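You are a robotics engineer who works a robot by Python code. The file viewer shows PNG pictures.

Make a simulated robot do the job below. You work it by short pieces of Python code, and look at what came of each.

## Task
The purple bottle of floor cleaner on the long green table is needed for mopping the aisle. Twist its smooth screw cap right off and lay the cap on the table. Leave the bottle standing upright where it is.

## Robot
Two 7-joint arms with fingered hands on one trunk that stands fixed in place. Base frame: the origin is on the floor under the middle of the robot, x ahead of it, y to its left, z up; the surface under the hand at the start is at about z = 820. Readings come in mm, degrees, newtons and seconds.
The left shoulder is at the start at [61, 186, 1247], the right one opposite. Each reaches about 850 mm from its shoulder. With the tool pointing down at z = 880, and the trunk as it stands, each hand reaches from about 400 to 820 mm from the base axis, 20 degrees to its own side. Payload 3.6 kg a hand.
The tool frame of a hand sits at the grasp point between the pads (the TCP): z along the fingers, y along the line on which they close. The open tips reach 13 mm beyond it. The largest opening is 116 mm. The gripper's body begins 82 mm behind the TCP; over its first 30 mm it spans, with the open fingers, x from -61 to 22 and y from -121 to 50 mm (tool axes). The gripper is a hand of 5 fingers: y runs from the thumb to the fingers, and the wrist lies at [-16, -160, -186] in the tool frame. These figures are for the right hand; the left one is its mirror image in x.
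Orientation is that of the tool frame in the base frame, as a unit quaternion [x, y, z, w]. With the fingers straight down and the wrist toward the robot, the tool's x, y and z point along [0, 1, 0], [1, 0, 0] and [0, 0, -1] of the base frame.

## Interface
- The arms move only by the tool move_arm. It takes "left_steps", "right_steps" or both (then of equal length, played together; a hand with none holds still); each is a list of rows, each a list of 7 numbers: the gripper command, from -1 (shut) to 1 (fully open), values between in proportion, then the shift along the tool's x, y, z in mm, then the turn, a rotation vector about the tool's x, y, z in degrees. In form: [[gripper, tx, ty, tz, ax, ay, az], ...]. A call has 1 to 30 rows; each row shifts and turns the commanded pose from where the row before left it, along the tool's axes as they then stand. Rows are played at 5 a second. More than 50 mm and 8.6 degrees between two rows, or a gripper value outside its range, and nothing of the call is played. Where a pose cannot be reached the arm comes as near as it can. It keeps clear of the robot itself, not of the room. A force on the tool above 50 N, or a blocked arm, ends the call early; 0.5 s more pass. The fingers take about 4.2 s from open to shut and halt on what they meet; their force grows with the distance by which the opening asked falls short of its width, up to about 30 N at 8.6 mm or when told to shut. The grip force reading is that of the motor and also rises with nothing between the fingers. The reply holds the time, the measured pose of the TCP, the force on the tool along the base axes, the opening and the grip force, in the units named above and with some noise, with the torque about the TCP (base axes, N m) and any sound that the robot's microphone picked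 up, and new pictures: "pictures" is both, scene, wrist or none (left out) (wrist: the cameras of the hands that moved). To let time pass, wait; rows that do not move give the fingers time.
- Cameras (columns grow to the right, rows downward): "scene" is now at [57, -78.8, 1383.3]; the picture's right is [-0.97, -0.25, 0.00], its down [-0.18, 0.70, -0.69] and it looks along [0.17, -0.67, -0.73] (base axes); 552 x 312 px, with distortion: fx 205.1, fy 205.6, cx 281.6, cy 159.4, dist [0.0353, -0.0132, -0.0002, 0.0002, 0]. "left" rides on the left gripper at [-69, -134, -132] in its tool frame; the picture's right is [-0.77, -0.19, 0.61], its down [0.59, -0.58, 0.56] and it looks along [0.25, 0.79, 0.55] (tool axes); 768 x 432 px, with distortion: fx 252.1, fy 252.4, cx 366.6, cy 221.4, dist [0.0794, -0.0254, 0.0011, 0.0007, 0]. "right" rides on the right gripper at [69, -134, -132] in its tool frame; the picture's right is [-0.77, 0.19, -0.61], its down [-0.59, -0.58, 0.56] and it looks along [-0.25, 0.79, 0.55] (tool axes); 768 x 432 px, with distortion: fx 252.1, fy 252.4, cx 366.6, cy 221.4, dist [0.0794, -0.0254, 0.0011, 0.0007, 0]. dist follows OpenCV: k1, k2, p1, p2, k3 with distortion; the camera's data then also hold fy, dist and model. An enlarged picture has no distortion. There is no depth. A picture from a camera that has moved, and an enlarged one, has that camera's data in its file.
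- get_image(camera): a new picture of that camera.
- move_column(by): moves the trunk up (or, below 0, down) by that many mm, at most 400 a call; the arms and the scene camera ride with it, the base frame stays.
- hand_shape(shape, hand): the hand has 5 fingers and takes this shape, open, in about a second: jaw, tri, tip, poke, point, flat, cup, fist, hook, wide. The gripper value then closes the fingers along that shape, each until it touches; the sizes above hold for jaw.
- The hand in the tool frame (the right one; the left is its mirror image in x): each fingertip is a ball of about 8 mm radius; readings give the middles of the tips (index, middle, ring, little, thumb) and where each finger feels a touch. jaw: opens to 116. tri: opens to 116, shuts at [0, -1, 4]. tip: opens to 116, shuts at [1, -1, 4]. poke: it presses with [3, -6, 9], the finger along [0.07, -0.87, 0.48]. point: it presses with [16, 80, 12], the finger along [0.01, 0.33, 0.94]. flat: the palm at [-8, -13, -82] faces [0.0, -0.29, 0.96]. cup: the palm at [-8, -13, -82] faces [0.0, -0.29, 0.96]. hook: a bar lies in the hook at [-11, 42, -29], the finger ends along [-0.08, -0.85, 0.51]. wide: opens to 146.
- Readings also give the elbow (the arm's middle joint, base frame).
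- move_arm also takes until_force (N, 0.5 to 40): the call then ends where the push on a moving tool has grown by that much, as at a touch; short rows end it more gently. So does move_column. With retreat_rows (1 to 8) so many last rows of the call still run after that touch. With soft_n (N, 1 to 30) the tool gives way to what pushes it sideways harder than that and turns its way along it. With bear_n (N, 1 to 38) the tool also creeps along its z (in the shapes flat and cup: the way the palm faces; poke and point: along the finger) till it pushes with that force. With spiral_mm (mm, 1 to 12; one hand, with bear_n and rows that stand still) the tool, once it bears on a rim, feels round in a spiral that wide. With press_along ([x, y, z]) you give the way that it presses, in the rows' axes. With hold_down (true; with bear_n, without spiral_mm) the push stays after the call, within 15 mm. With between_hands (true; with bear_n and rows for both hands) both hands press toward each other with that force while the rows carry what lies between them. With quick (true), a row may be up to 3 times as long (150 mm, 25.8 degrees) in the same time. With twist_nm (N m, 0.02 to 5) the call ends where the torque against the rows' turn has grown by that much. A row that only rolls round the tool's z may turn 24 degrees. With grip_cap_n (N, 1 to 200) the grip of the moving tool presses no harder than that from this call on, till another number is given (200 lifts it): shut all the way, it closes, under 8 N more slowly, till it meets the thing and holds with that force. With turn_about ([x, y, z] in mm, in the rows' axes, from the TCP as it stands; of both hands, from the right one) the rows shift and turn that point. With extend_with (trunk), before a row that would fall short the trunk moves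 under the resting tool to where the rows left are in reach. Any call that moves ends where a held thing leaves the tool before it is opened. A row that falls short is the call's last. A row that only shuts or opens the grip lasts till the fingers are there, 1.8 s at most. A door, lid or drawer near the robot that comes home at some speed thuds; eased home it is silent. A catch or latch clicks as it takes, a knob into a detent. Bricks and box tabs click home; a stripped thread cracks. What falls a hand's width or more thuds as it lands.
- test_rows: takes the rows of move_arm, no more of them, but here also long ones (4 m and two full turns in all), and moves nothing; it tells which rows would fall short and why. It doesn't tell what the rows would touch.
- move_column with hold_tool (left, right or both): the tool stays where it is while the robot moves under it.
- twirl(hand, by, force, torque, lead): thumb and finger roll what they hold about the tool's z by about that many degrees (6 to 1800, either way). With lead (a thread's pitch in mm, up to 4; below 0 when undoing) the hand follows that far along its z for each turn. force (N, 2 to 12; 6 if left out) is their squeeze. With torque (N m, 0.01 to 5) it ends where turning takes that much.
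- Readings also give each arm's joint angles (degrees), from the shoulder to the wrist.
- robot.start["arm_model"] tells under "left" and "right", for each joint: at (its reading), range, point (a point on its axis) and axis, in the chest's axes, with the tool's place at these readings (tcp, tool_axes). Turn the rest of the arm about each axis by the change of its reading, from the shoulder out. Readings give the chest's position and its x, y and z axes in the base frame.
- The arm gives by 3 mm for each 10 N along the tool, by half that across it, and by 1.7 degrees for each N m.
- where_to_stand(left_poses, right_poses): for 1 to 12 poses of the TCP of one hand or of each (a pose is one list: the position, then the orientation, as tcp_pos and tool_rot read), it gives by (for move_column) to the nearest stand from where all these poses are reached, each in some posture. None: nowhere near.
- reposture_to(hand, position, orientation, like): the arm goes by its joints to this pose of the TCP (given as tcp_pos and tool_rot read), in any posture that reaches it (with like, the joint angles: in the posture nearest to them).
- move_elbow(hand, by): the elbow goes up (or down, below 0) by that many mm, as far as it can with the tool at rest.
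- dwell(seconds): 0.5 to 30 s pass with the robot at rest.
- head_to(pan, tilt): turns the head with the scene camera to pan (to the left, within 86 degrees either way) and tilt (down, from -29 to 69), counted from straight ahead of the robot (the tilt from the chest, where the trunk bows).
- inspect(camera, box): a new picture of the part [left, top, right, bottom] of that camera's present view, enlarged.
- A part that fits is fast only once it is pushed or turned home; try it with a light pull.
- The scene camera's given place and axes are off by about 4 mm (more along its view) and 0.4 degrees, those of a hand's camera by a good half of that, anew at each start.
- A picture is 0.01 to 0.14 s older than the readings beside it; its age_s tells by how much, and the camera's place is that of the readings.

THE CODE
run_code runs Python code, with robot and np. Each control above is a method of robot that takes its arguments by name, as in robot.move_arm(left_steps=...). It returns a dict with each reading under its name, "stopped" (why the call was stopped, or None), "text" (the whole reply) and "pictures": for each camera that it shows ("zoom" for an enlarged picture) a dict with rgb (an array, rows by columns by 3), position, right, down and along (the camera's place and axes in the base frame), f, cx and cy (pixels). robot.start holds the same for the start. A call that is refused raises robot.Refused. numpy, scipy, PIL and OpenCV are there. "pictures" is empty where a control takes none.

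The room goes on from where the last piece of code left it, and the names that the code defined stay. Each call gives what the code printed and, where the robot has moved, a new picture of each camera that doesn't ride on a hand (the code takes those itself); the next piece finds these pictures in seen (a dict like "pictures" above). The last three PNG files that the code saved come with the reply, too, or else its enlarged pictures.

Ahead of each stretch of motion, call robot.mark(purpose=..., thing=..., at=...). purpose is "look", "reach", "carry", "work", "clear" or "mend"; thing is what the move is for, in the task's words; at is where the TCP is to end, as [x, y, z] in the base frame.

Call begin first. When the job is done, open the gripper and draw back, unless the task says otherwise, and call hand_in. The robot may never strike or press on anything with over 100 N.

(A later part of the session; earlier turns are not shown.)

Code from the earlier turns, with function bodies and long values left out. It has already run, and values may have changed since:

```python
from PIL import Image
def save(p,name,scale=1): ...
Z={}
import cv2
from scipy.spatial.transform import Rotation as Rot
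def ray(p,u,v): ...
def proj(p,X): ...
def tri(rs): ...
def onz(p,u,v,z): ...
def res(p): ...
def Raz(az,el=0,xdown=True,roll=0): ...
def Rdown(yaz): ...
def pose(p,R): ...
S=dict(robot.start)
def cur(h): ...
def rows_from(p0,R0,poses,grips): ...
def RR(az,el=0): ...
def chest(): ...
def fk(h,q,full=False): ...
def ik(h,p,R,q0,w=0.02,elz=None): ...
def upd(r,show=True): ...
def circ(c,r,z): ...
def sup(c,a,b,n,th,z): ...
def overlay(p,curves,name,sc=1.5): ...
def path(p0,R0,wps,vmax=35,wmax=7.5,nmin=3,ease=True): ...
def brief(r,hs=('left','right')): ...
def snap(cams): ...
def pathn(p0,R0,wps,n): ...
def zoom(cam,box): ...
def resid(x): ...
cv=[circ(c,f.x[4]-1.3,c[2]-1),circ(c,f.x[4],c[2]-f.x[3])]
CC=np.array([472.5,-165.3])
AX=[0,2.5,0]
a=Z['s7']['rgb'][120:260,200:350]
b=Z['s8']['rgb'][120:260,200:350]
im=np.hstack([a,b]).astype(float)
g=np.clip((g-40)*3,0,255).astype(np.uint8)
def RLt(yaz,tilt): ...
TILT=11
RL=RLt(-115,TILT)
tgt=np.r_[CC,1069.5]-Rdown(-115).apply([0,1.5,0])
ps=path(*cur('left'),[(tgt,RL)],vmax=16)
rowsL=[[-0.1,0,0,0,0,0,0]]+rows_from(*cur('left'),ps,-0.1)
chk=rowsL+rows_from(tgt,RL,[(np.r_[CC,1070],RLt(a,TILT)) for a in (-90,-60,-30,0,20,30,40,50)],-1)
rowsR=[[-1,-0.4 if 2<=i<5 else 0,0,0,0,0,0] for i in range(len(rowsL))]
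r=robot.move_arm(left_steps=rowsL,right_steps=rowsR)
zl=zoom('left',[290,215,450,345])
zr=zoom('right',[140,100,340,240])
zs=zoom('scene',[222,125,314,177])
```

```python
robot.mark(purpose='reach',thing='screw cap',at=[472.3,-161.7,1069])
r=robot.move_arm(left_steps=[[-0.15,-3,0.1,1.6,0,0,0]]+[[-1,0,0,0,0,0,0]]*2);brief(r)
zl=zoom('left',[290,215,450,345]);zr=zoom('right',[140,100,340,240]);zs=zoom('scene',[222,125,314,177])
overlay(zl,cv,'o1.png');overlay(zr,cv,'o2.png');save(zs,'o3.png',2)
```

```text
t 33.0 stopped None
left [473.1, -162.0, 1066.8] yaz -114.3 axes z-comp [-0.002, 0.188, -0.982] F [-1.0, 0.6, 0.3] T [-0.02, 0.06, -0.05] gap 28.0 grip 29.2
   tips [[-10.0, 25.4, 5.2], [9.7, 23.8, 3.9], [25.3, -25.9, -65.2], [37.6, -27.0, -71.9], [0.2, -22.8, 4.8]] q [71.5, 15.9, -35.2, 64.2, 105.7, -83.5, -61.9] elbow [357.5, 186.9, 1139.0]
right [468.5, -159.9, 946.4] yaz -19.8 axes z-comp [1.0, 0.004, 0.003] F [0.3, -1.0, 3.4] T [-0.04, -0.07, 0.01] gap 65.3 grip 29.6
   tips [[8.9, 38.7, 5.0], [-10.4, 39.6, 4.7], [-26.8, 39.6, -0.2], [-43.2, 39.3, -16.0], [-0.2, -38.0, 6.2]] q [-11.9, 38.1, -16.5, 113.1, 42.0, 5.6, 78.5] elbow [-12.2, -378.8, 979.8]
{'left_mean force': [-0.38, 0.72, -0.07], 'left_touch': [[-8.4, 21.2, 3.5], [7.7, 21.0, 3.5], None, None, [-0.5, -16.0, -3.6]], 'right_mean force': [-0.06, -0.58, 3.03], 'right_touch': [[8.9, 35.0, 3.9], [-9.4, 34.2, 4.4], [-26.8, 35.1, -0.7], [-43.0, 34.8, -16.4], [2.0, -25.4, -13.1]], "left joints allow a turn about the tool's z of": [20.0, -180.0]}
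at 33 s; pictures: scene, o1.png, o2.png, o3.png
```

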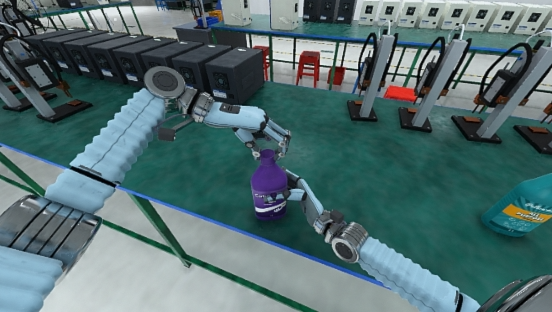

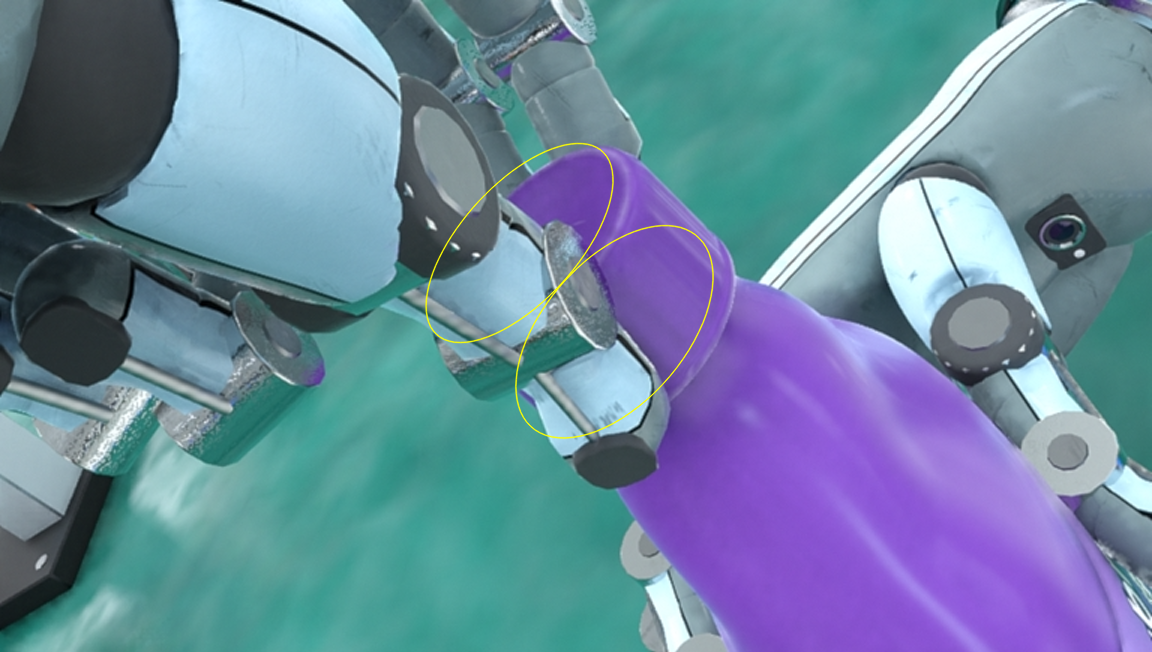

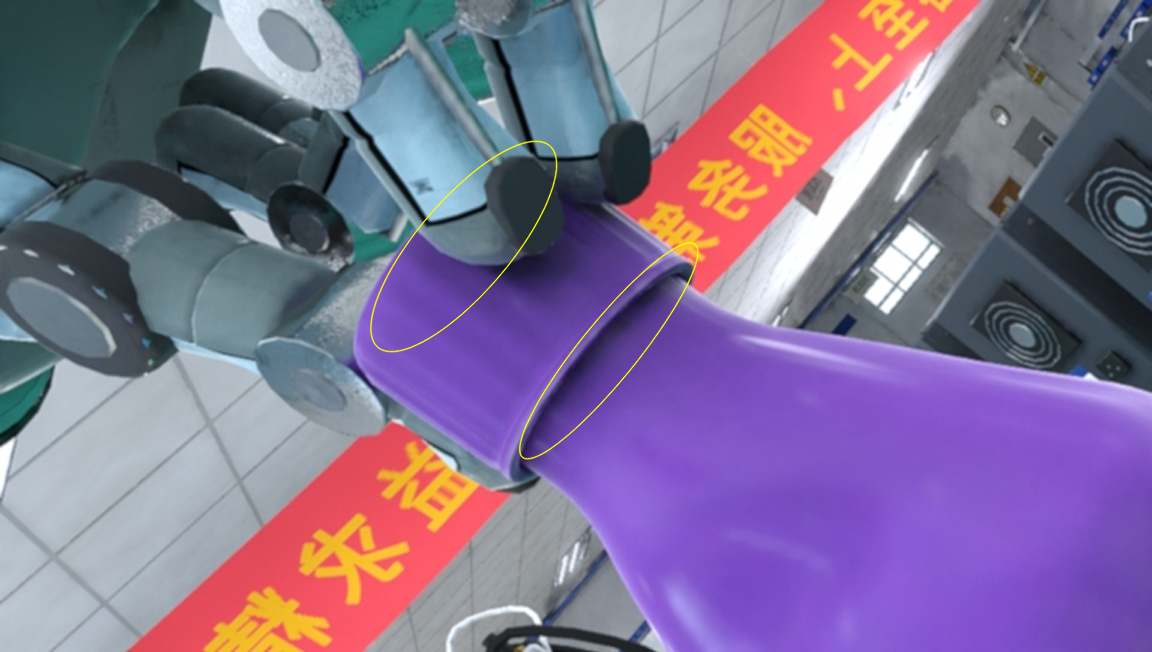

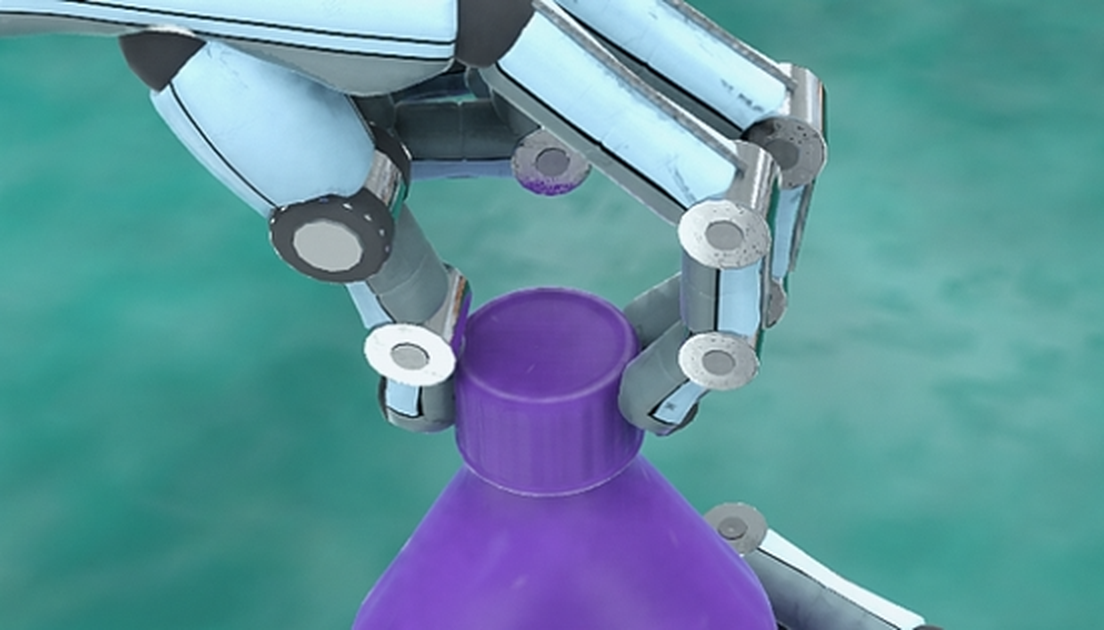

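```python
robot.mark(purpose='work',thing='screw cap',at=[472,-164,1068])
UP=np.array([0,np.sin(np.radians(TILT)),-np.cos(np.radians(TILT))]);AX=[-0.3,2.7,0]
def trow(a,lift=0,g=-1): return [g]+(UP*lift).tolist()+(UP*a).tolist()
def line(r):
    upd(r,False);R=Rot.from_quat(r['left_tool_rot']);M=R.as_matrix()
    print('yaz %.1f'%np.degrees(np.arctan2(M[1,1],M[0,1])),r['left_tcp_pos'],'Tz',r['left_ft_torque'][2],r['right_ft_torque'][2],'Ftool',R.inv().apply(r['left_ft_force']),'gap',r['left_finger_gap'],r['left_gripper_force'],'tips',[r['left_fingertips'][i] for i in(0,1,4)],'touch',[t for t in r.get('left_touch',[]) if t],r['stopped'],[l for l in r['text'].split('\n') if 'sound' in l or 'hear' in l])
peak=0
for i in range(6):
    r=robot.move_arm(left_steps=[trow(4)],turn_about=AX);line(r)
    tq=r['right_ft_torque'][2];peak=max(peak,tq)
    tp=r['left_fingertips']
    if abs(tp[0][1]-tp[1][1])>4.5 or tq<peak-0.2 or r['stopped']: break
zs2=zoom('scene',[222,125,314,177]);save(zs2,'o3.png',2)
```

```text
yaz -110.9 [472.1, -162.1, 1066.8] Tz -0.23 0.21 Ftool [-1.1 -1.4  0.2] gap 27.7 30.0 tips [[-10.7, 24.2, 5.5], [10.1, 24.1, 5.1], [2.0, -23.2, 4.2]] touch [[-8.4, 20.7, 4.2], [8.8, 20.1, 2.7], [0.2, -15.5, -4.3]] None []
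yaz -107.1 [471.8, -161.9, 1066.9] Tz -0.43 0.3 Ftool [-0.6 -0.7  0.7] gap 27.6 30.4 tips [[-11.0, 24.1, 5.4], [9.3, 24.8, 5.3], [1.7, -24.0, 4.2]] touch [[-8.2, 20.9, 4.0], [7.2, 21.2, 4.1], [-0.6, -15.2, -5.7]] None []
yaz -103.0 [472.2, -161.4, 1067.4] Tz -0.48 0.43 Ftool [-2.2 -1.6  0.7] gap 31.2 30.1 tips [[-10.6, 23.4, 5.6], [9.3, 24.8, 5.3], [1.7, -24.0, 4.2]] touch [[-8.0, 20.2, 4.3], [8.1, 21.0, 4.6], [1.1, -15.8, -5.8]] None []
yaz -99.4 [472.2, -161.4, 1067.7] Tz -0.61 0.52 Ftool [-0.8  0.1 -0.1] gap 32.0 30.0 tips [[-10.6, 23.4, 5.6], [9.3, 24.8, 5.3], [1.7, -24.0, 4.2]] touch [[-8.1, 18.6, 4.0], [8.1, 21.6, 3.5], [0.4, -15.9, -4.9]] None []
yaz -95.2 [471.1, -160.9, 1066.2] Tz -0.66 0.61 Ftool [-1.9  0.3 -0.5] gap 31.7 29.9 tips [[-10.6, 23.4, 5.6], [9.3, 24.8, 5.3], [1.7, -24.0, 4.2]] touch [[-9.0, 18.4, 4.9], [8.3, 21.1, 3.6], [0.2, -16.1, -4.9]] None []
yaz -91.3 [471.5, -161.1, 1067.7] Tz -0.66 0.64 Ftool [-1.3  0.7 -0.1] gap 31.1 30.2 tips [[-10.6, 23.4, 5.6], [9.3, 24.8, 5.3], [1.2, -24.5, 4.2]] touch [[-9.2, 18.9, 4.2], [8.3, 21.2, 4.2], [-0.3, -15.6, -5.5]] None []
at 37 s; pictures: scene, o3.png
```

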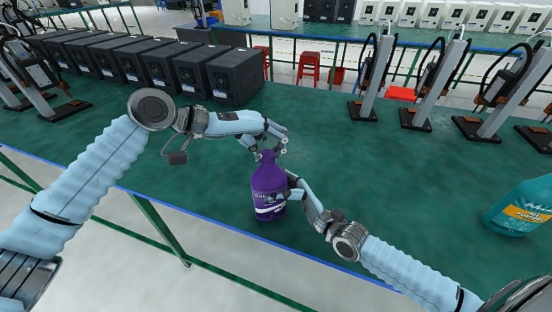

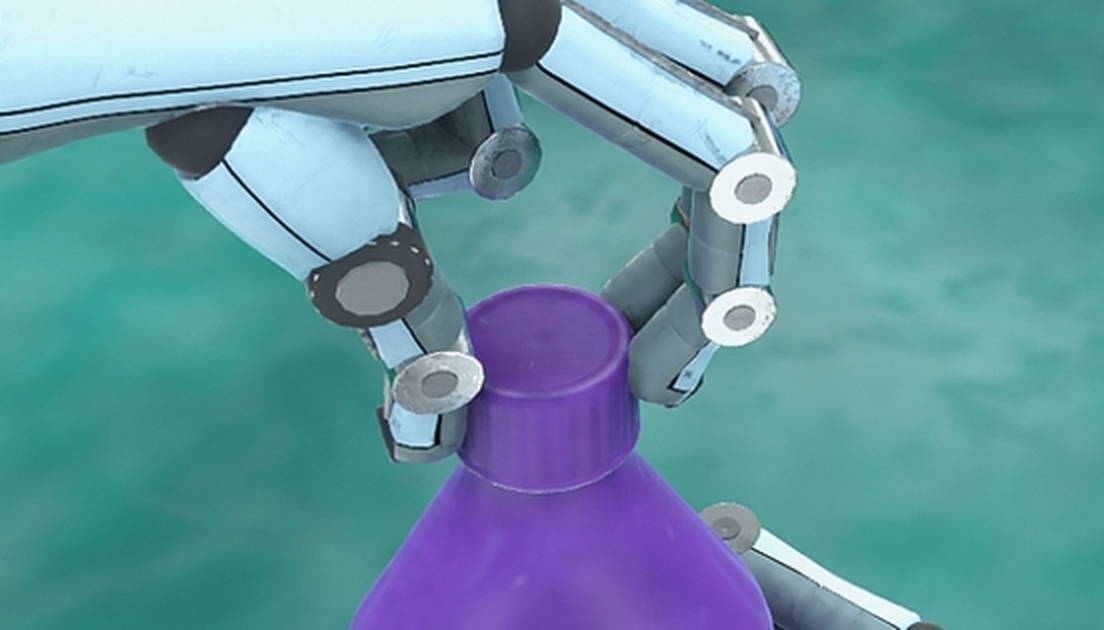

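```python
r=robot.move_arm(left_steps=[trow(8.3)]*3,turn_about=AX);line(r);brief(r,['right'])
zs3=zoom('scene',[222,125,314,177]);save(zs3,'o3.png',2)
def caps(zs_,name):
    im=np.hstack([z['rgb'][125:255,210:335] for z in zs_]).astype(float);g=im[...,1];g=np.clip((g-25)*3.5,0,255).astype(np.uint8)
    Image.fromarray(cv2.resize(g,None,fx=3.5,fy=3.5,interpolation=cv2.INTER_CUBIC)).save(name)
caps([zs,zs2,zs3],'o1.png')
P7=snap(['right'])
```

```text
yaz -65.3 [471.4, -161.6, 1067.8] Tz 0.03 0.05 Ftool [ 0.   0.1 -0.3] gap 32.8 21.3 tips [[-8.7, 24.7, 5.4], [10.2, 23.4, 5.3], [-5.1, -23.6, 5.0]] touch [[-7.3, 19.6, 4.1], [8.2, 19.5, 3.4], [-4.0, -16.4, -3.1]] None []
t 38.5 stopped None
right [467.0, -157.6, 946.4] yaz -19.9 axes z-comp [1.0, 0.006, 0.003] F [0.0, 1.5, 2.4] T [-0.06, -0.14, 0.05] gap 65.2 grip 29.8
   tips [[8.9, 38.7, 5.0], [-9.7, 39.1, 5.1], [-27.3, 40.7, 1.0], [-42.6, 38.7, -16.1], [0.2, -38.5, 5.4]] q [-11.8, 38.1, -16.6, 113.1, 42.0, 5.7, 78.4] elbow [-14.0, -377.7, 979.6]
{'left_touch': [[-7.3, 19.6, 4.1], [8.2, 19.5, 3.4], None, None, [-4.0, -16.4, -3.1]], 'right_touch': [[8.8, 35.0, 3.7], [-10.1, 34.1, 3.6], [-27.0, 35.1, -0.4], [-42.4, 34.0, -15.7], [2.9, -25.4, -13.1]], "left joints allow a turn about the tool's z of": [80.0, -70.0]}
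at 38 s; pictures: scene, o3.png, o1.png, right.png
```

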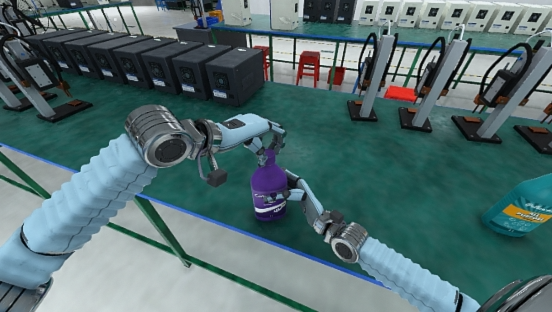

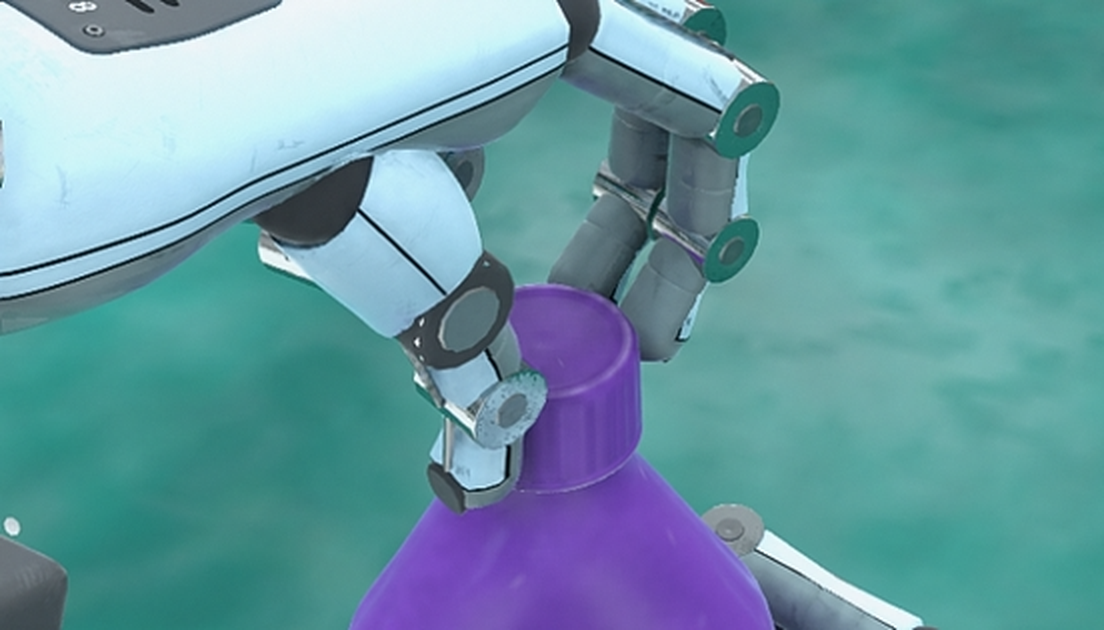

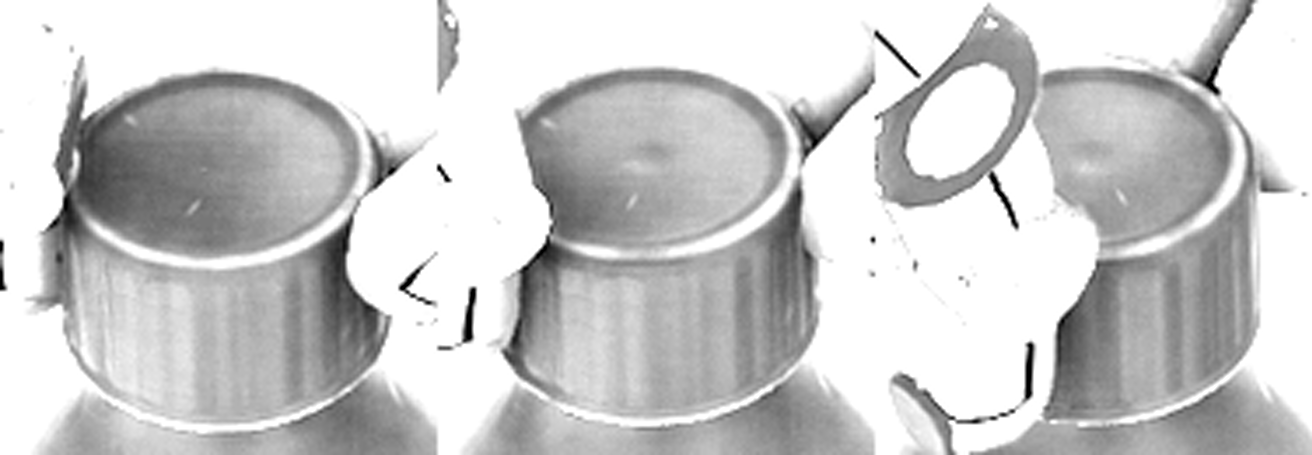

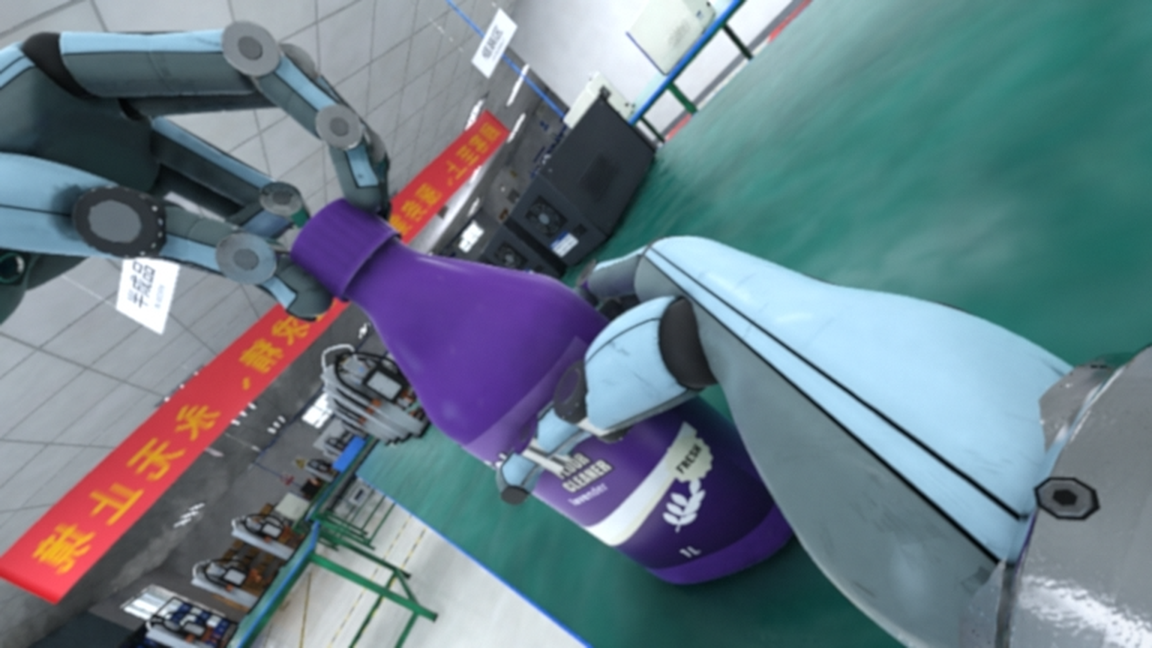

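```python
rows=[trow(8.3,0.09)]*12
t=robot.test_rows(left_steps=rows)['text'];print(t)
if 'fall short' not in t:
    r=robot.move_arm(left_steps=rows,turn_about=[0,2.3,0],grip_cap_n=14);line(r);brief(r)
    zr=zoom('right',[160,120,320,230]);save(zr,'o2.png',1.5)
    zl=zoom('left',[290,215,450,345]);save(zl,'o1.png',1.5)
```

```text
every row is in reach
left fingertips at the last pose, as now bent (base frame): [[495.0, -155.0, 1068.0], [485.0, -140.0, 1068.0], [425.0, -161.0, 1128.0], [415.0, -153.0, 1134.0], [454.0, -178.0, 1059.0]]
yaz 34.6 [469.0, -164.9, 1068.3] Tz -0.04 0.04 Ftool [-3.1 -0.   1.5] gap 27.6 13.3 tips [[-10.3, 23.0, 5.4], [8.8, 25.0, 5.1], [-0.1, -25.3, 5.7]] touch [[-6.5, 18.8, 4.8], [7.8, 20.4, 2.5], [-1.2, -17.2, -4.0]] None []
t 41.4 stopped None
left [469.0, -164.9, 1068.3] yaz 34.6 axes z-comp [-0.001, 0.194, -0.981] F [2.0, -2.4, -1.5] T [-0.1, 0.05, -0.04] gap 27.6 grip 13.3
   tips [[-10.3, 23.0, 5.4], [8.8, 25.0, 5.1], [25.6, -23.8, -65.9], [38.1, -26.5, -71.4], [-0.1, -25.3, 5.7]] q [112.6, -4.1, -87.1, 76.7, 62.7, -115.3, 131.2] elbow [320.8, 17.9, 1296.2]
right [466.7, -157.8, 946.5] yaz -19.9 axes z-comp [1.0, 0.006, 0.003] F [-2.1, 1.4, 3.9] T [-0.09, -0.15, 0.04] gap 65.6 grip 29.7
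   tips [[8.9, 38.7, 5.0], [-9.7, 39.1, 5.1], [-27.3, 40.7, 1.0], [-44.6, 39.2, -15.5], [-0.7, -38.1, 5.5]] q [-11.9, 38.0, -16.4, 113.3, 42.0, 5.4, 78.2] elbow [-14.0, -377.7, 979.6]
{'left_touch': [[-6.5, 18.8, 4.8], [7.8, 20.4, 2.5], None, None, [-1.2, -17.2, -4.0]], 'right_touch': [[9.4, 33.5, 5.1], [-10.6, 33.9, 4.1], [-26.9, 35.1, -0.5], [-43.4, 34.8, -14.5], [2.4, -25.0, -12.6]], "left joints allow a turn about the tool's z of": [100.0, 0.0]}
at 41 s; pictures: scene, o2.png, o1.png
```

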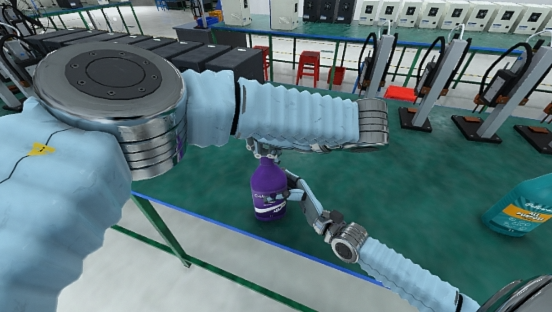

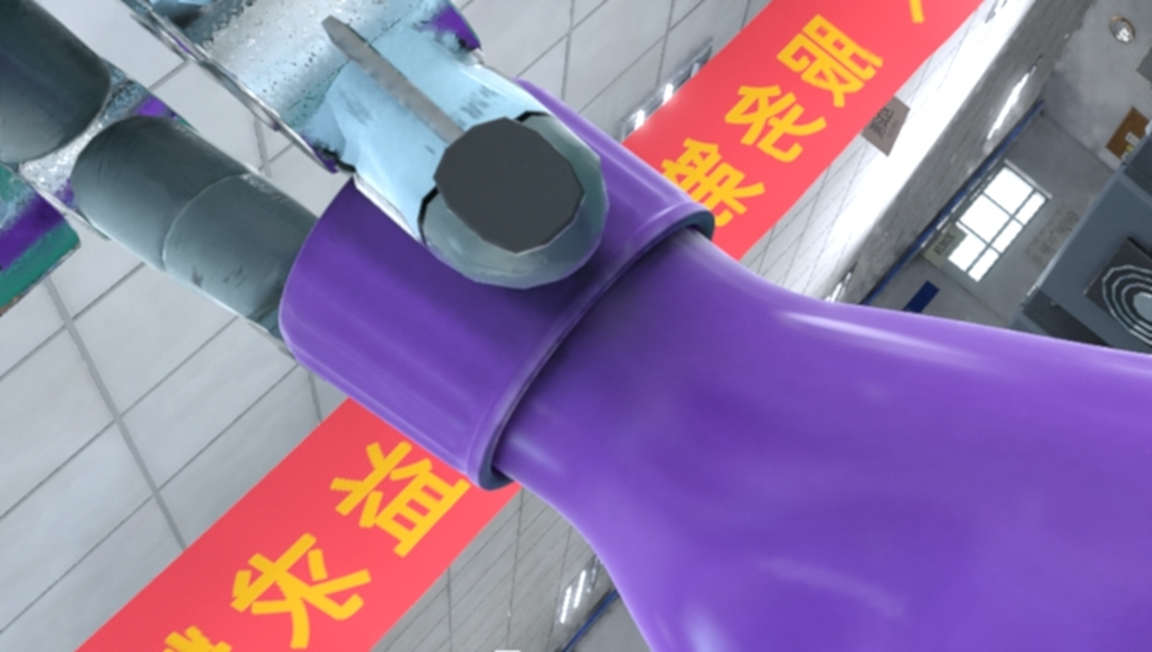

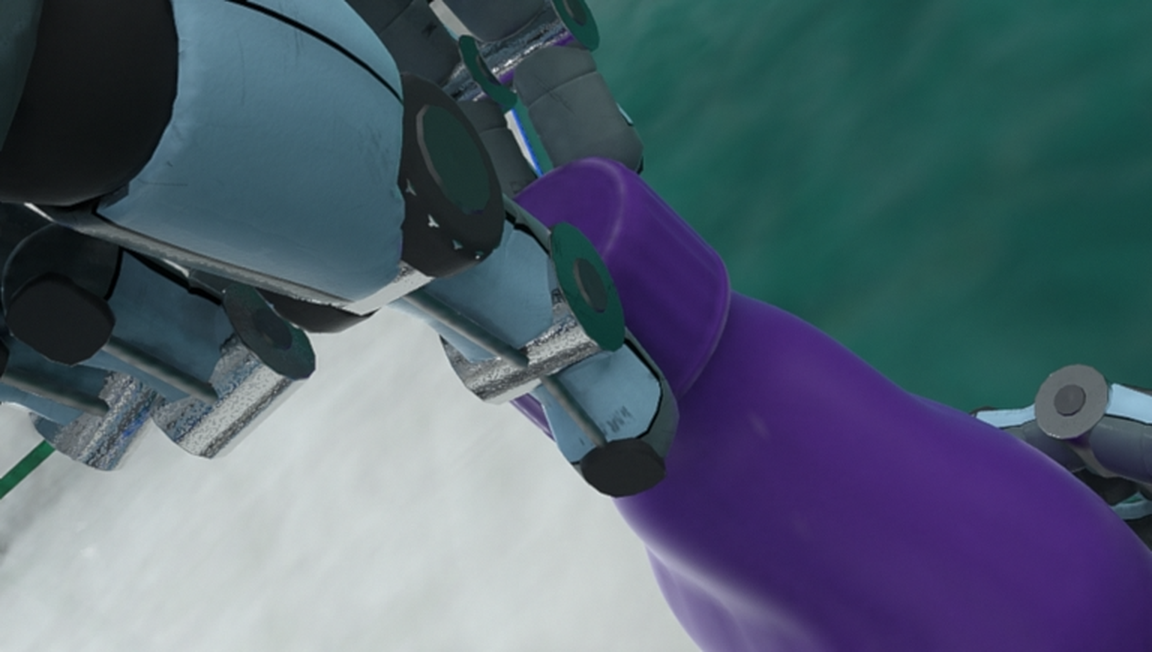

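```python
CC=np.array([471.5,-164.0])
def ease(total,n):
    w=np.ones(n);w[0]=w[-1]=.4;w[1]=w[-2]=.8;return w/w.sum()*total
def regrip(z,yaz=-128):
    RL=Rdown(yaz);tgt=np.r_[CC,z]-RL.apply([0,2.5,0])
    robot.mark(purpose='reach',thing='screw cap',at=tgt.tolist())
    r=robot.move_arm(left_steps=[[-0.1,0,0,0,0,0,0]]);line(r)
    p0,R0=cur('left');M=R0.as_matrix();y0=np.degrees(np.arctan2(M[1,1],M[0,1]));t0=np.degrees(np.arcsin(M[2,1]))
    c0=p0+Rdown(y0).apply([0,2.5,0])
    ps=[]
    for u in np.cumsum(ease(1,13)):
        a=y0+(yaz-y0)*u;ps.append((c0+(np.r_[CC,z]-c0)*u-Rdown(a).apply([0,2.5,0]),RLt(a,t0*(1-u))))
    rows=rows_from(p0,R0,ps,-0.1)
    t=robot.test_rows(left_steps=rows)['text']
    assert 'fall short' not in t,t
    r=robot.move_arm(left_steps=rows,quick=True);line(r)
    assert not r['stopped']
    p,R=cur('left');d=R.inv().apply(tgt-p)
    r=robot.move_arm(left_steps=([[-0.15,*d.tolist(),0,0,0]] if np.linalg.norm(d)>1.5 else [])+[[-1,0,0,0,0,0,0]],grip_cap_n=14);line(r)
    return r
def stroke(deg=148,lift=2.6):
    robot.mark(purpose='work',thing='screw cap',at=[*CC.tolist(),S['left_tcp_pos'][2]+lift])
    rows=[[-1,0,0,-lift*a/deg,0,0,-a] for a in ease(deg,14).tolist()]
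    t=robot.test_rows(left_steps=rows)['text']
    assert 'fall short' not in t,t
    r=robot.move_arm(left_steps=rows,turn_about=[0,2.5,0]);line(r);brief(r)
    return r
r=regrip(1070)
if sum(t is not None for t in r.get('left_touch',[]))==3: r=stroke()
zr=zoom('right',[160,120,320,230]);save(zr,'o2.png',1.5)
zl=zoom('left',[290,215,450,345]);save(zl,'o1.png',1.5)
```

```text
yaz 34.3 [468.7, -164.6, 1068.7] Tz 0.02 0.04 Ftool [ 0.2 -0.2  0.7] gap 53.0 0.0 tips [[-10.2, 34.2, 5.2], [8.6, 33.7, 3.6], [-0.3, -34.7, 5.1]] touch [] None []
yaz -128.2 [473.7, -160.8, 1070.0] Tz 0.0 0.02 Ftool [-0.9 -0.5 -0.3] gap 53.0 0.0 tips [[-10.2, 34.2, 5.2], [8.6, 33.7, 3.6], [-0.3, -34.7, 5.1]] touch [] None []
yaz -128.1 [473.5, -161.0, 1070.0] Tz 0.05 0.01 Ftool [-1.5 -0.3 -0.5] gap 35.1 13.7 tips [[-10.1, 26.6, 4.6], [9.9, 25.8, 5.2], [0.4, -24.3, 4.0]] touch [[-6.9, 20.9, 5.1], [8.1, 21.6, 5.1], [-0.6, -17.1, -3.1]] None []
yaz 20.2 [469.8, -165.8, 1072.2] Tz 0.03 0.04 Ftool [-0.3 -0.5 -0.2] gap 33.1 14.0 tips [[-10.1, 26.6, 4.6], [9.1, 26.2, 5.3], [0.4, -24.3, 4.0]] touch [[-7.3, 21.1, 4.9], [7.8, 21.1, 5.6], [-0.5, -16.0, -2.9]] None []
t 51.3 stopped None
left [469.8, -165.8, 1072.2] yaz 20.2 axes z-comp [0.005, -0.003, -1.0] F [-0.4, -0.5, 0.2] T [0.01, 0.01, 0.03] gap 33.1 grip 14.0
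   tips [[-10.1, 26.6, 4.6], [9.1, 26.2, 5.3], [26.2, -26.1, -65.3], [38.7, -26.5, -71.7], [0.4, -24.3, 4.0]] q [132.7, 6.6, -103.9, 90.0, 85.8, -80.5, 128.4] elbow [295.9, 40.9, 1403.9]
right [468.3, -158.3, 947.5] yaz -19.9 axes z-comp [1.0, 0.009, 0.003] F [-0.1, 0.8, 3.6] T [-0.08, -0.15, 0.04] gap 65.7 grip 30.5
   tips [[7.7, 38.7, 4.9], [-9.7, 39.1, 5.1], [-27.9, 39.4, -0.1], [-44.2, 39.7, -16.3], [-0.1, -38.9, 5.8]] q [-11.9, 38.0, -16.4, 113.3, 42.2, 5.6, 78.2] elbow [-13.4, -379.1, 981.4]
{'left_touch': [[-7.3, 21.1, 4.9], [7.8, 21.1, 5.6], None, None, [-0.5, -16.0, -2.9]], 'right_touch': [[7.5, 34.2, 3.6], [-10.1, 34.7, 3.6], [-28.8, 34.0, -0.9], [-43.1, 35.0, -14.9], [2.1, -24.9, -12.4]], "left joints allow a turn about the tool's z of": [150.0, 0.0]}
at 51 s; pictures: scene, o2.png, o1.png
```

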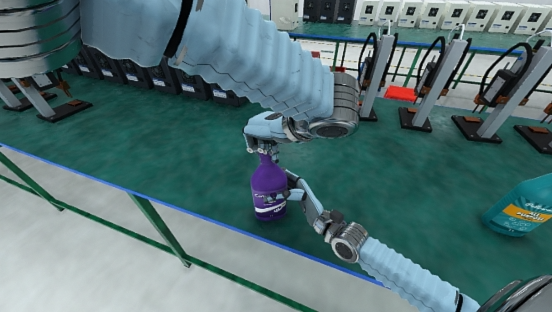

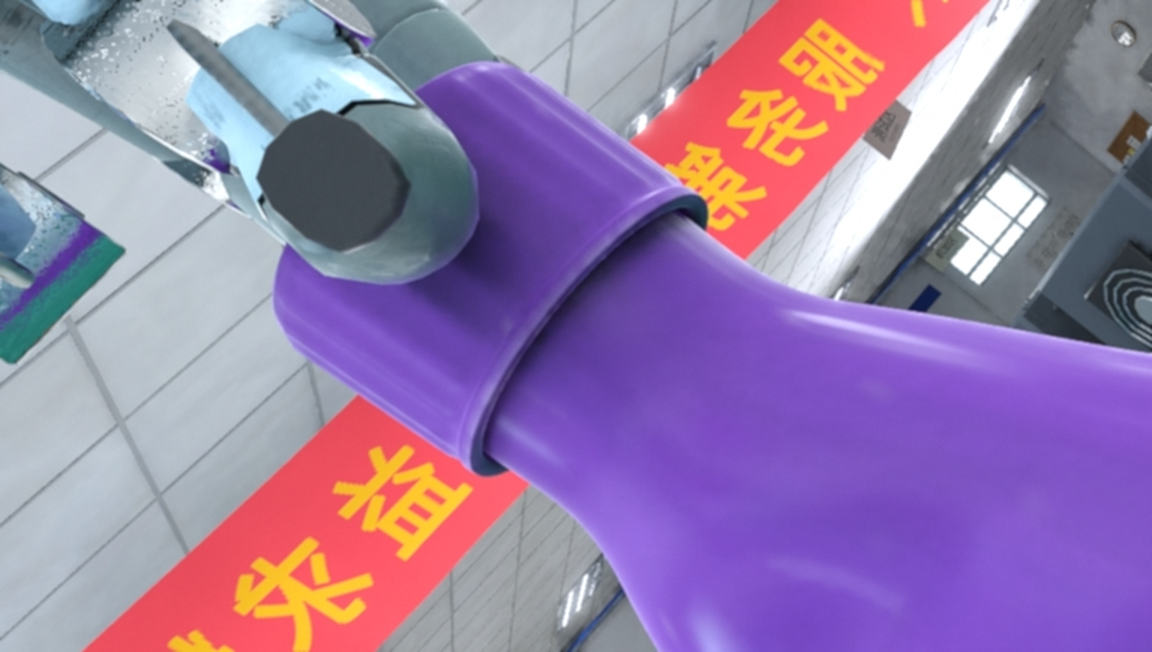

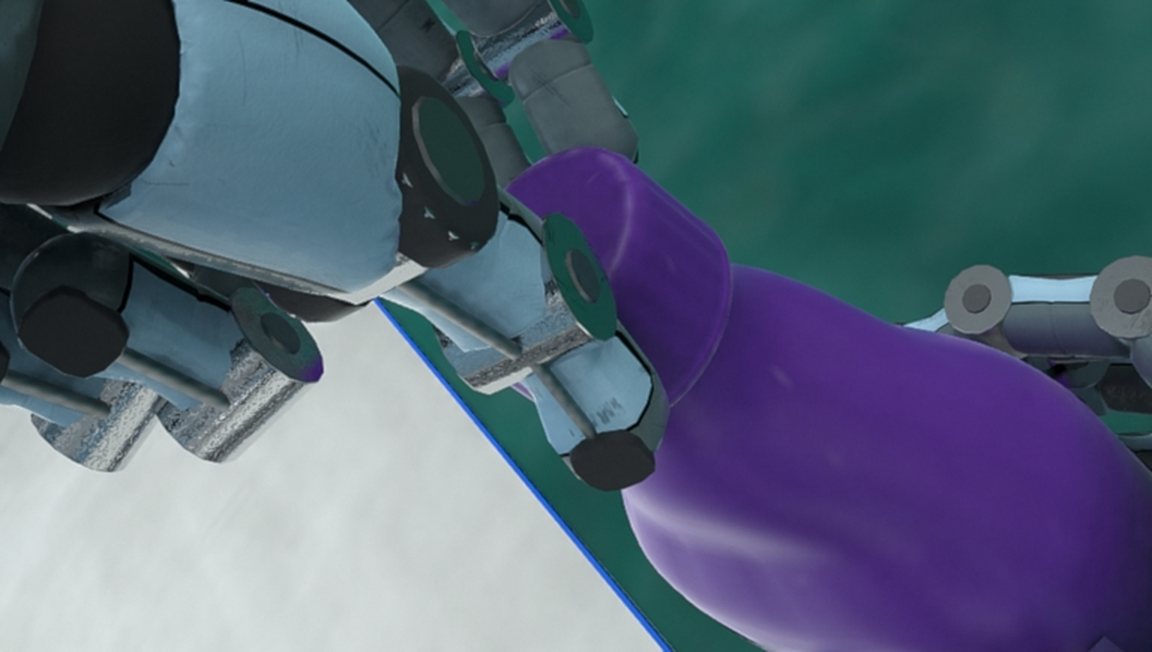

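```python
def pull():
    robot.mark(purpose='work',thing='screw cap',at=[*CC.tolist(),S['left_tcp_pos'][2]+8])
    r=robot.move_arm(left_steps=[[-1,0,0,-d,0,0,0] for d in (1,1,1,1,1.5,2.5)],until_force=3.5);line(r);brief(r)
    return r
r=pull()
zr=zoom('right',[160,120,320,230]);save(zr,'o2.png',1.5)
```

```text
yaz 20.1 [468.6, -165.8, 1079.4] Tz 0.0 0.01 Ftool [-0.9  0.5  0.4] gap 33.1 13.6 tips [[-10.1, 26.6, 4.6], [9.7, 25.4, 4.7], [0.4, -24.3, 4.0]] touch [[-7.0, 20.8, 5.0], [7.9, 21.1, 4.6], [0.5, -15.9, -2.4]] None []
t 52.9 stopped None
left [468.6, -165.8, 1079.4] yaz 20.1 axes z-comp [0.002, -0.004, -1.0] F [0.8, -0.7, -0.4] T [-0.02, -0.03, 0.0] gap 33.1 grip 13.6
   tips [[-10.1, 26.6, 4.6], [9.7, 25.4, 4.7], [25.8, -24.6, -65.6], [38.7, -26.5, -71.7], [0.4, -24.3, 4.0]] q [133.3, 7.3, -103.4, 90.1, 86.2, -80.9, 127.6] elbow [293.3, 42.0, 1409.6]
right [468.2, -158.3, 947.5] yaz -19.9 axes z-comp [1.0, 0.009, 0.003] F [-0.4, 0.0, 5.1] T [-0.11, -0.16, 0.01] gap 65.7 grip 29.8
   tips [[7.7, 38.7, 4.9], [-9.7, 39.1, 5.1], [-27.9, 39.4, -0.1], [-43.6, 39.5, -15.1], [-0.1, -38.9, 5.8]] q [-11.9, 38.0, -16.4, 113.3, 42.1, 5.5, 78.1] elbow [-13.4, -379.1, 981.4]
{'left_touch': [[-7.0, 20.8, 5.0], [7.9, 21.1, 4.6], None, None, [0.5, -15.9, -2.4]], 'right_touch': [[8.4, 34.3, 3.9], [-10.6, 34.9, 3.7], [-28.2, 33.2, -0.8], [-43.9, 33.5, -15.4], [2.0, -24.4, -13.3]], "left joints allow a turn about the tool's z of": [150.0, 0.0]}
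at 53 s; pictures: scene, o2.png
```

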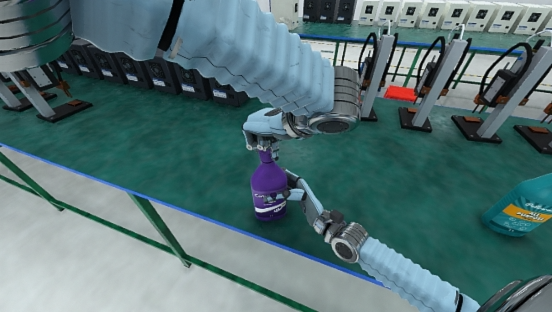

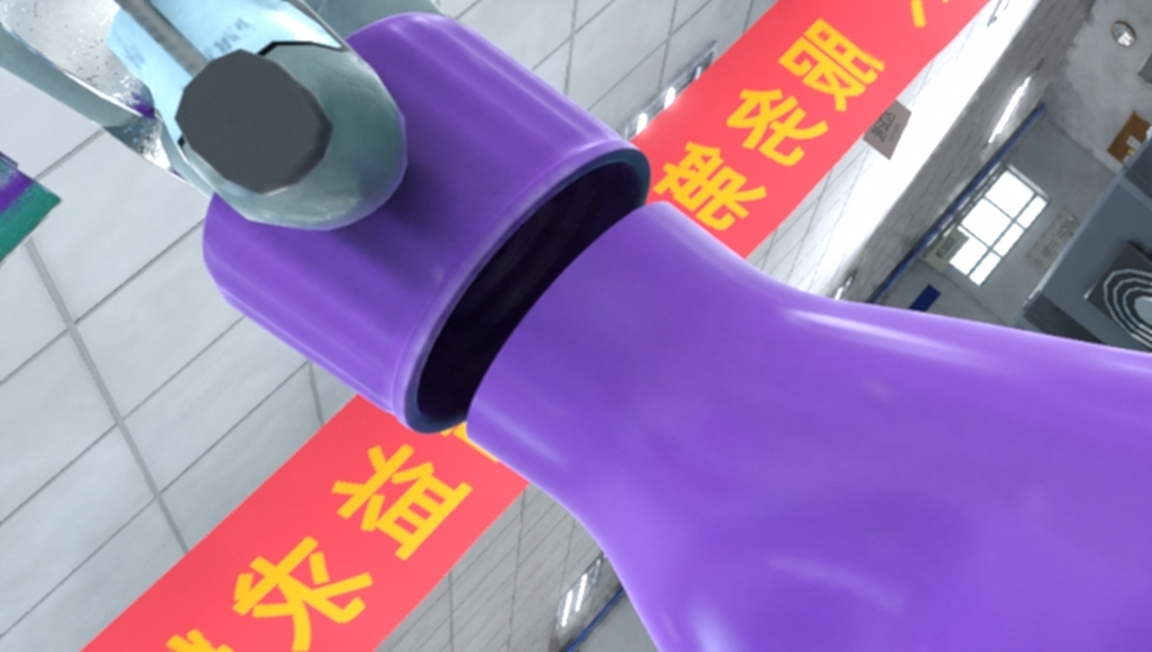

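```python
pl,Rl=cur('left');pr,Rr=cur('right')
def rz(a): return Rot.from_euler('z',a,degrees=True)
N=30
CP=np.array([530.,-180.])
psR=[(pr,Rr)]*2+[(pr+[0,0,4],Rr),(pr+[0,-1,11],Rr)]+pathn(pr+[0,-1,11],Rr,[([468,-190,974],rz(-1.5)*Rr),([466,-380,978],rz(-13)*Rr),([460,-572,970],rz(-24.5)*Rr),([458.5,-596.5,957],rz(-25.5)*Rr)],N-4)
psL=[(pl+[0,0,d],Rl) for d in (6,16)]+pathn(pl+[0,0,16],Rl,[([485,-150,1118],rz(-6)*Rl),([535,-120,1075],rz(-25)*Rl),([533,-165,920],rz(-52)*Rl),([*CP,848],rz(-60)*Rl)],N-2)
for a,b in list(zip(psL,psR))[::2]: print(a[0],b[0],'horiz',round(np.linalg.norm((a[0]-b[0])[:2])),'cap above mouth',round(a[0][2]-17-(b[0][2]+112)))
rowsL=rows_from(pl,Rl,psL,-1);rowsR=rows_from(pr,Rr,psR,-1)
print(np.abs(np.array(rowsL)).max(0),np.abs(np.array(rowsR)).max(0))
print(robot.test_rows(left_steps=rowsL,right_steps=rowsR)['text'])
```

```text
[ 468.6 -165.8 1085.4] [ 468.2 -158.3  947.5] horiz 8 cap above mouth 9
[ 470.8 -163.4 1100.3] [ 468.2 -158.3  951.5] horiz 6 cap above mouth 20
[ 482.2 -152.3 1117.2] [ 468.2 -165.   962.1] horiz 19 cap above mouth 26
[ 500.9 -139.3 1112.7] [ 468.  -193.3  974.2] horiz 63 cap above mouth 10
[ 523.1 -126.4 1096.1] [ 467.7 -228.9  975.7] horiz 117 cap above mouth -9
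[ 534.9 -120.  1076.3] [ 467.4 -265.8  976.8] horiz 161 cap above mouth -30
[ 534.9 -122.1 1056.2] [ 467.  -303.4  977.5] horiz 194 cap above mouth -50
[ 534.8 -128.1 1032.6] [ 466.6 -341.3  977.9] horiz 224 cap above mouth -74
[ 534.5 -136.6 1006.6] [ 466.  -378.7  978. ] horiz 252 cap above mouth -100
[ 534.1 -146.4  979.2] [ 465.3 -416.1  977.8] horiz 278 cap above mouth -128
[ 533.6 -155.9  951.6] [ 464.4 -454.   977.1] horiz 306 cap above mouth -154
[ 533.1 -163.8  924.8] [ 463.2 -491.8  975.7] horiz 335 cap above mouth -180
[ 532.4 -169.8  899.1] [ 461.8 -528.7  973.7] horiz 366 cap above mouth -204
[ 531.3 -175.2  873.3] [ 460.4 -564.3  970.8] horiz 395 cap above mouth -227
[ 530.2 -179.3  851.9] [ 458.8 -591.7  960.1] horiz 419 cap above mouth -237
[ 1.   5.  12.5 13.8  0.   0.   3.3] [ 1.   7.3 11.4 16.9  1.1  0.   0. ]
every row is in reach
left fingertips at the last pose, as now bent (base frame): [[545.0, -202.0, 844.0], [558.0, -187.0, 844.0], [529.0, -143.0, 915.0], [536.0, -132.0, 922.0], [513.0, -163.0, 845.0]]
right fingertips at the last pose, as now bent (base frame): [[487.0, -621.0, 960.0], [487.0, -621.0, 942.0], [484.0, -625.0, 924.0], [473.0, -635.0, 908.0], [433.0, -565.0, 952.0]]
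at 53 s; pictures: scene
```

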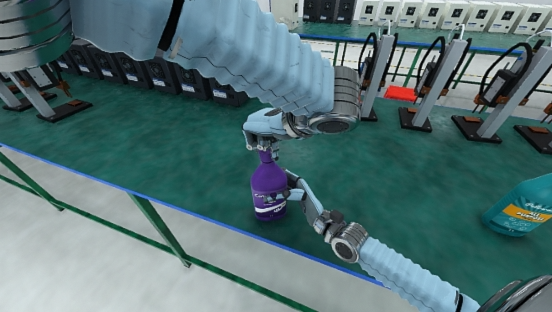

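```python
robot.mark(purpose='carry',thing='screw cap and purple bottle of floor cleaner',at=[530,-180,838])
r=robot.move_arm(left_steps=rowsL,right_steps=rowsR);brief(r)
if not r['stopped']:
    robot.mark(purpose='carry',thing='screw cap',at=[530,-180,838])
    r=robot.move_arm(left_steps=[[-1,0,0,d,0,0,0] for d in (3,3,2,1.5,1.5,1.5,1.5,1.5)],until_force=2.5);brief(r,['left'])
    robot.mark(purpose='carry',thing='purple bottle of floor cleaner',at=[458.5,-596.5,946])
    r=robot.move_arm(right_steps=[[-1,-3,0,0,0,0,0]]*2+[[-1,-1.5,0,0,0,0,0]]*7,until_force=9);brief(r,['right'])
P8=snap(['left','right'])
uv=proj(robot.get_image(camera='scene')['pictures']['scene'],[[*CP,835]])[0]
zs=zoom('scene',[int(uv[0]-46),int(uv[1]-30),int(uv[0]+46),int(uv[1]+22)]);save(zs,'o3.png',2)
```

```text
t 59.9 stopped None
left [531.4, -177.9, 848.7] yaz -39.6 axes z-comp [0.009, -0.005, -1.0] F [0.1, 0.5, 0.1] T [-0.01, -0.01, -0.02] gap 29.6 grip 14.6
   tips [[-10.1, 26.6, 4.6], [9.5, 25.4, 4.6], [25.8, -24.6, -65.6], [38.7, -26.5, -71.7], [0.4, -24.3, 4.0]] q [96.2, 14.7, -117.1, 84.5, 20.6, -33.2, 108.3] elbow [371.2, 144.0, 1231.2]
right [457.1, -596.5, 952.2] yaz -45.6 axes z-comp [1.0, -0.004, -0.002] F [0.6, -0.7, -9.4] T [0.03, 0.01, -0.04] gap 65.1 grip 30.2
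   tips [[8.7, 39.1, 6.1], [-11.2, 40.1, 4.5], [-28.4, 39.0, 1.2], [-43.6, 39.2, -16.8], [1.3, -38.7, 6.0]] q [-11.6, 68.9, -14.9, 64.6, 46.5, 41.3, 119.0] elbow [15.6, -480.1, 1108.8]
{'left_touch': [[-7.4, 21.2, 5.3], [7.1, 20.6, 4.6], None, None, [-0.1, -16.4, -2.6]], 'right_touch': [[7.3, 34.1, 5.3], [-10.1, 34.4, 4.2], [-28.7, 33.9, 0.4], [-44.1, 33.4, -15.3], [2.3, -25.1, -12.5]], "left joints allow a turn about the tool's z of": [60.0, -70.0], "right joints allow a turn about the tool's z of": [40.0, -20.0]}
t 61.5 stopped stopped in row 5 (left hand): the force on the tool changed by as much as was asked; the commanded pose now lies on the row's line, as far along as the tool got
left [532.6, -177.5, 841.3] yaz -39.6 axes z-comp [0.009, -0.005, -1.0] F [0.9, -0.8, 0.6] T [-0.02, 0.0, 0.0] gap 29.6 grip 13.9
   tips [[-10.1, 26.6, 4.6], [9.5, 25.4, 4.6], [25.8, -24.6, -65.6], [38.7, -26.5, -71.7], [0.4, -24.3, 4.0]] q [94.7, 14.4, -116.9, 83.5, 19.6, -33.1, 108.0] elbow [372.1, 142.5, 1225.7]
{'left_touch': [[-7.3, 20.9, 5.4], [7.2, 20.7, 5.5], None, None, [0.1, -16.1, -2.7]], 'right_touch': [[7.7, 33.9, 5.1], [-10.4, 33.8, 3.8], [-28.2, 33.6, -0.7], [-44.3, 33.6, -15.2], [2.4, -24.1, -12.2]], "left joints allow a turn about the tool's z of": [60.0, -60.0], 'stopped in row 5 (left hand)': "the force on the tool changed by as much as was asked; the commanded pose now lies on the row's line, as far along as the tool got"}
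t 63.2 stopped stopped in row 6 (right hand): the force on the tool changed by as much as was asked; the commanded pose now lies on the row's line, as far along as the tool got
right [456.2, -595.2, 946.1] yaz -45.6 axes z-comp [1.0, 0.0, -0.0] F [-0.1, -1.2, -4.1] T [-0.01, -0.07, -0.04] gap 64.9 grip 29.8
   tips [[8.7, 39.1, 6.1], [-10.1, 38.9, 5.3], [-28.1, 39.7, 0.9], [-44.1, 39.0, -14.3], [0.1, -38.5, 6.8]] q [-10.5, 68.0, -15.8, 63.0, 45.8, 42.1, 119.3] elbow [18.8, -479.1, 1102.8]
{'left_touch': [[-6.1, 21.1, 4.3], [7.7, 21.1, 4.2], None, None, [-1.4, -16.4, -2.9]], 'right_touch': [[7.6, 33.4, 4.8], [-9.7, 33.9, 4.3], [-28.1, 33.6, -0.2], [-44.5, 34.0, -15.0], [1.9, -25.3, -13.1]], "right joints allow a turn about the tool's z of": [40.0, -20.0], 'stopped in row 6 (right hand)': "the force on the tool changed by as much as was asked; the commanded pose now lies on the row's line, as far along as the tool got"}
at 63 s; pictures: scene, left.png, right.png, o3.png
```

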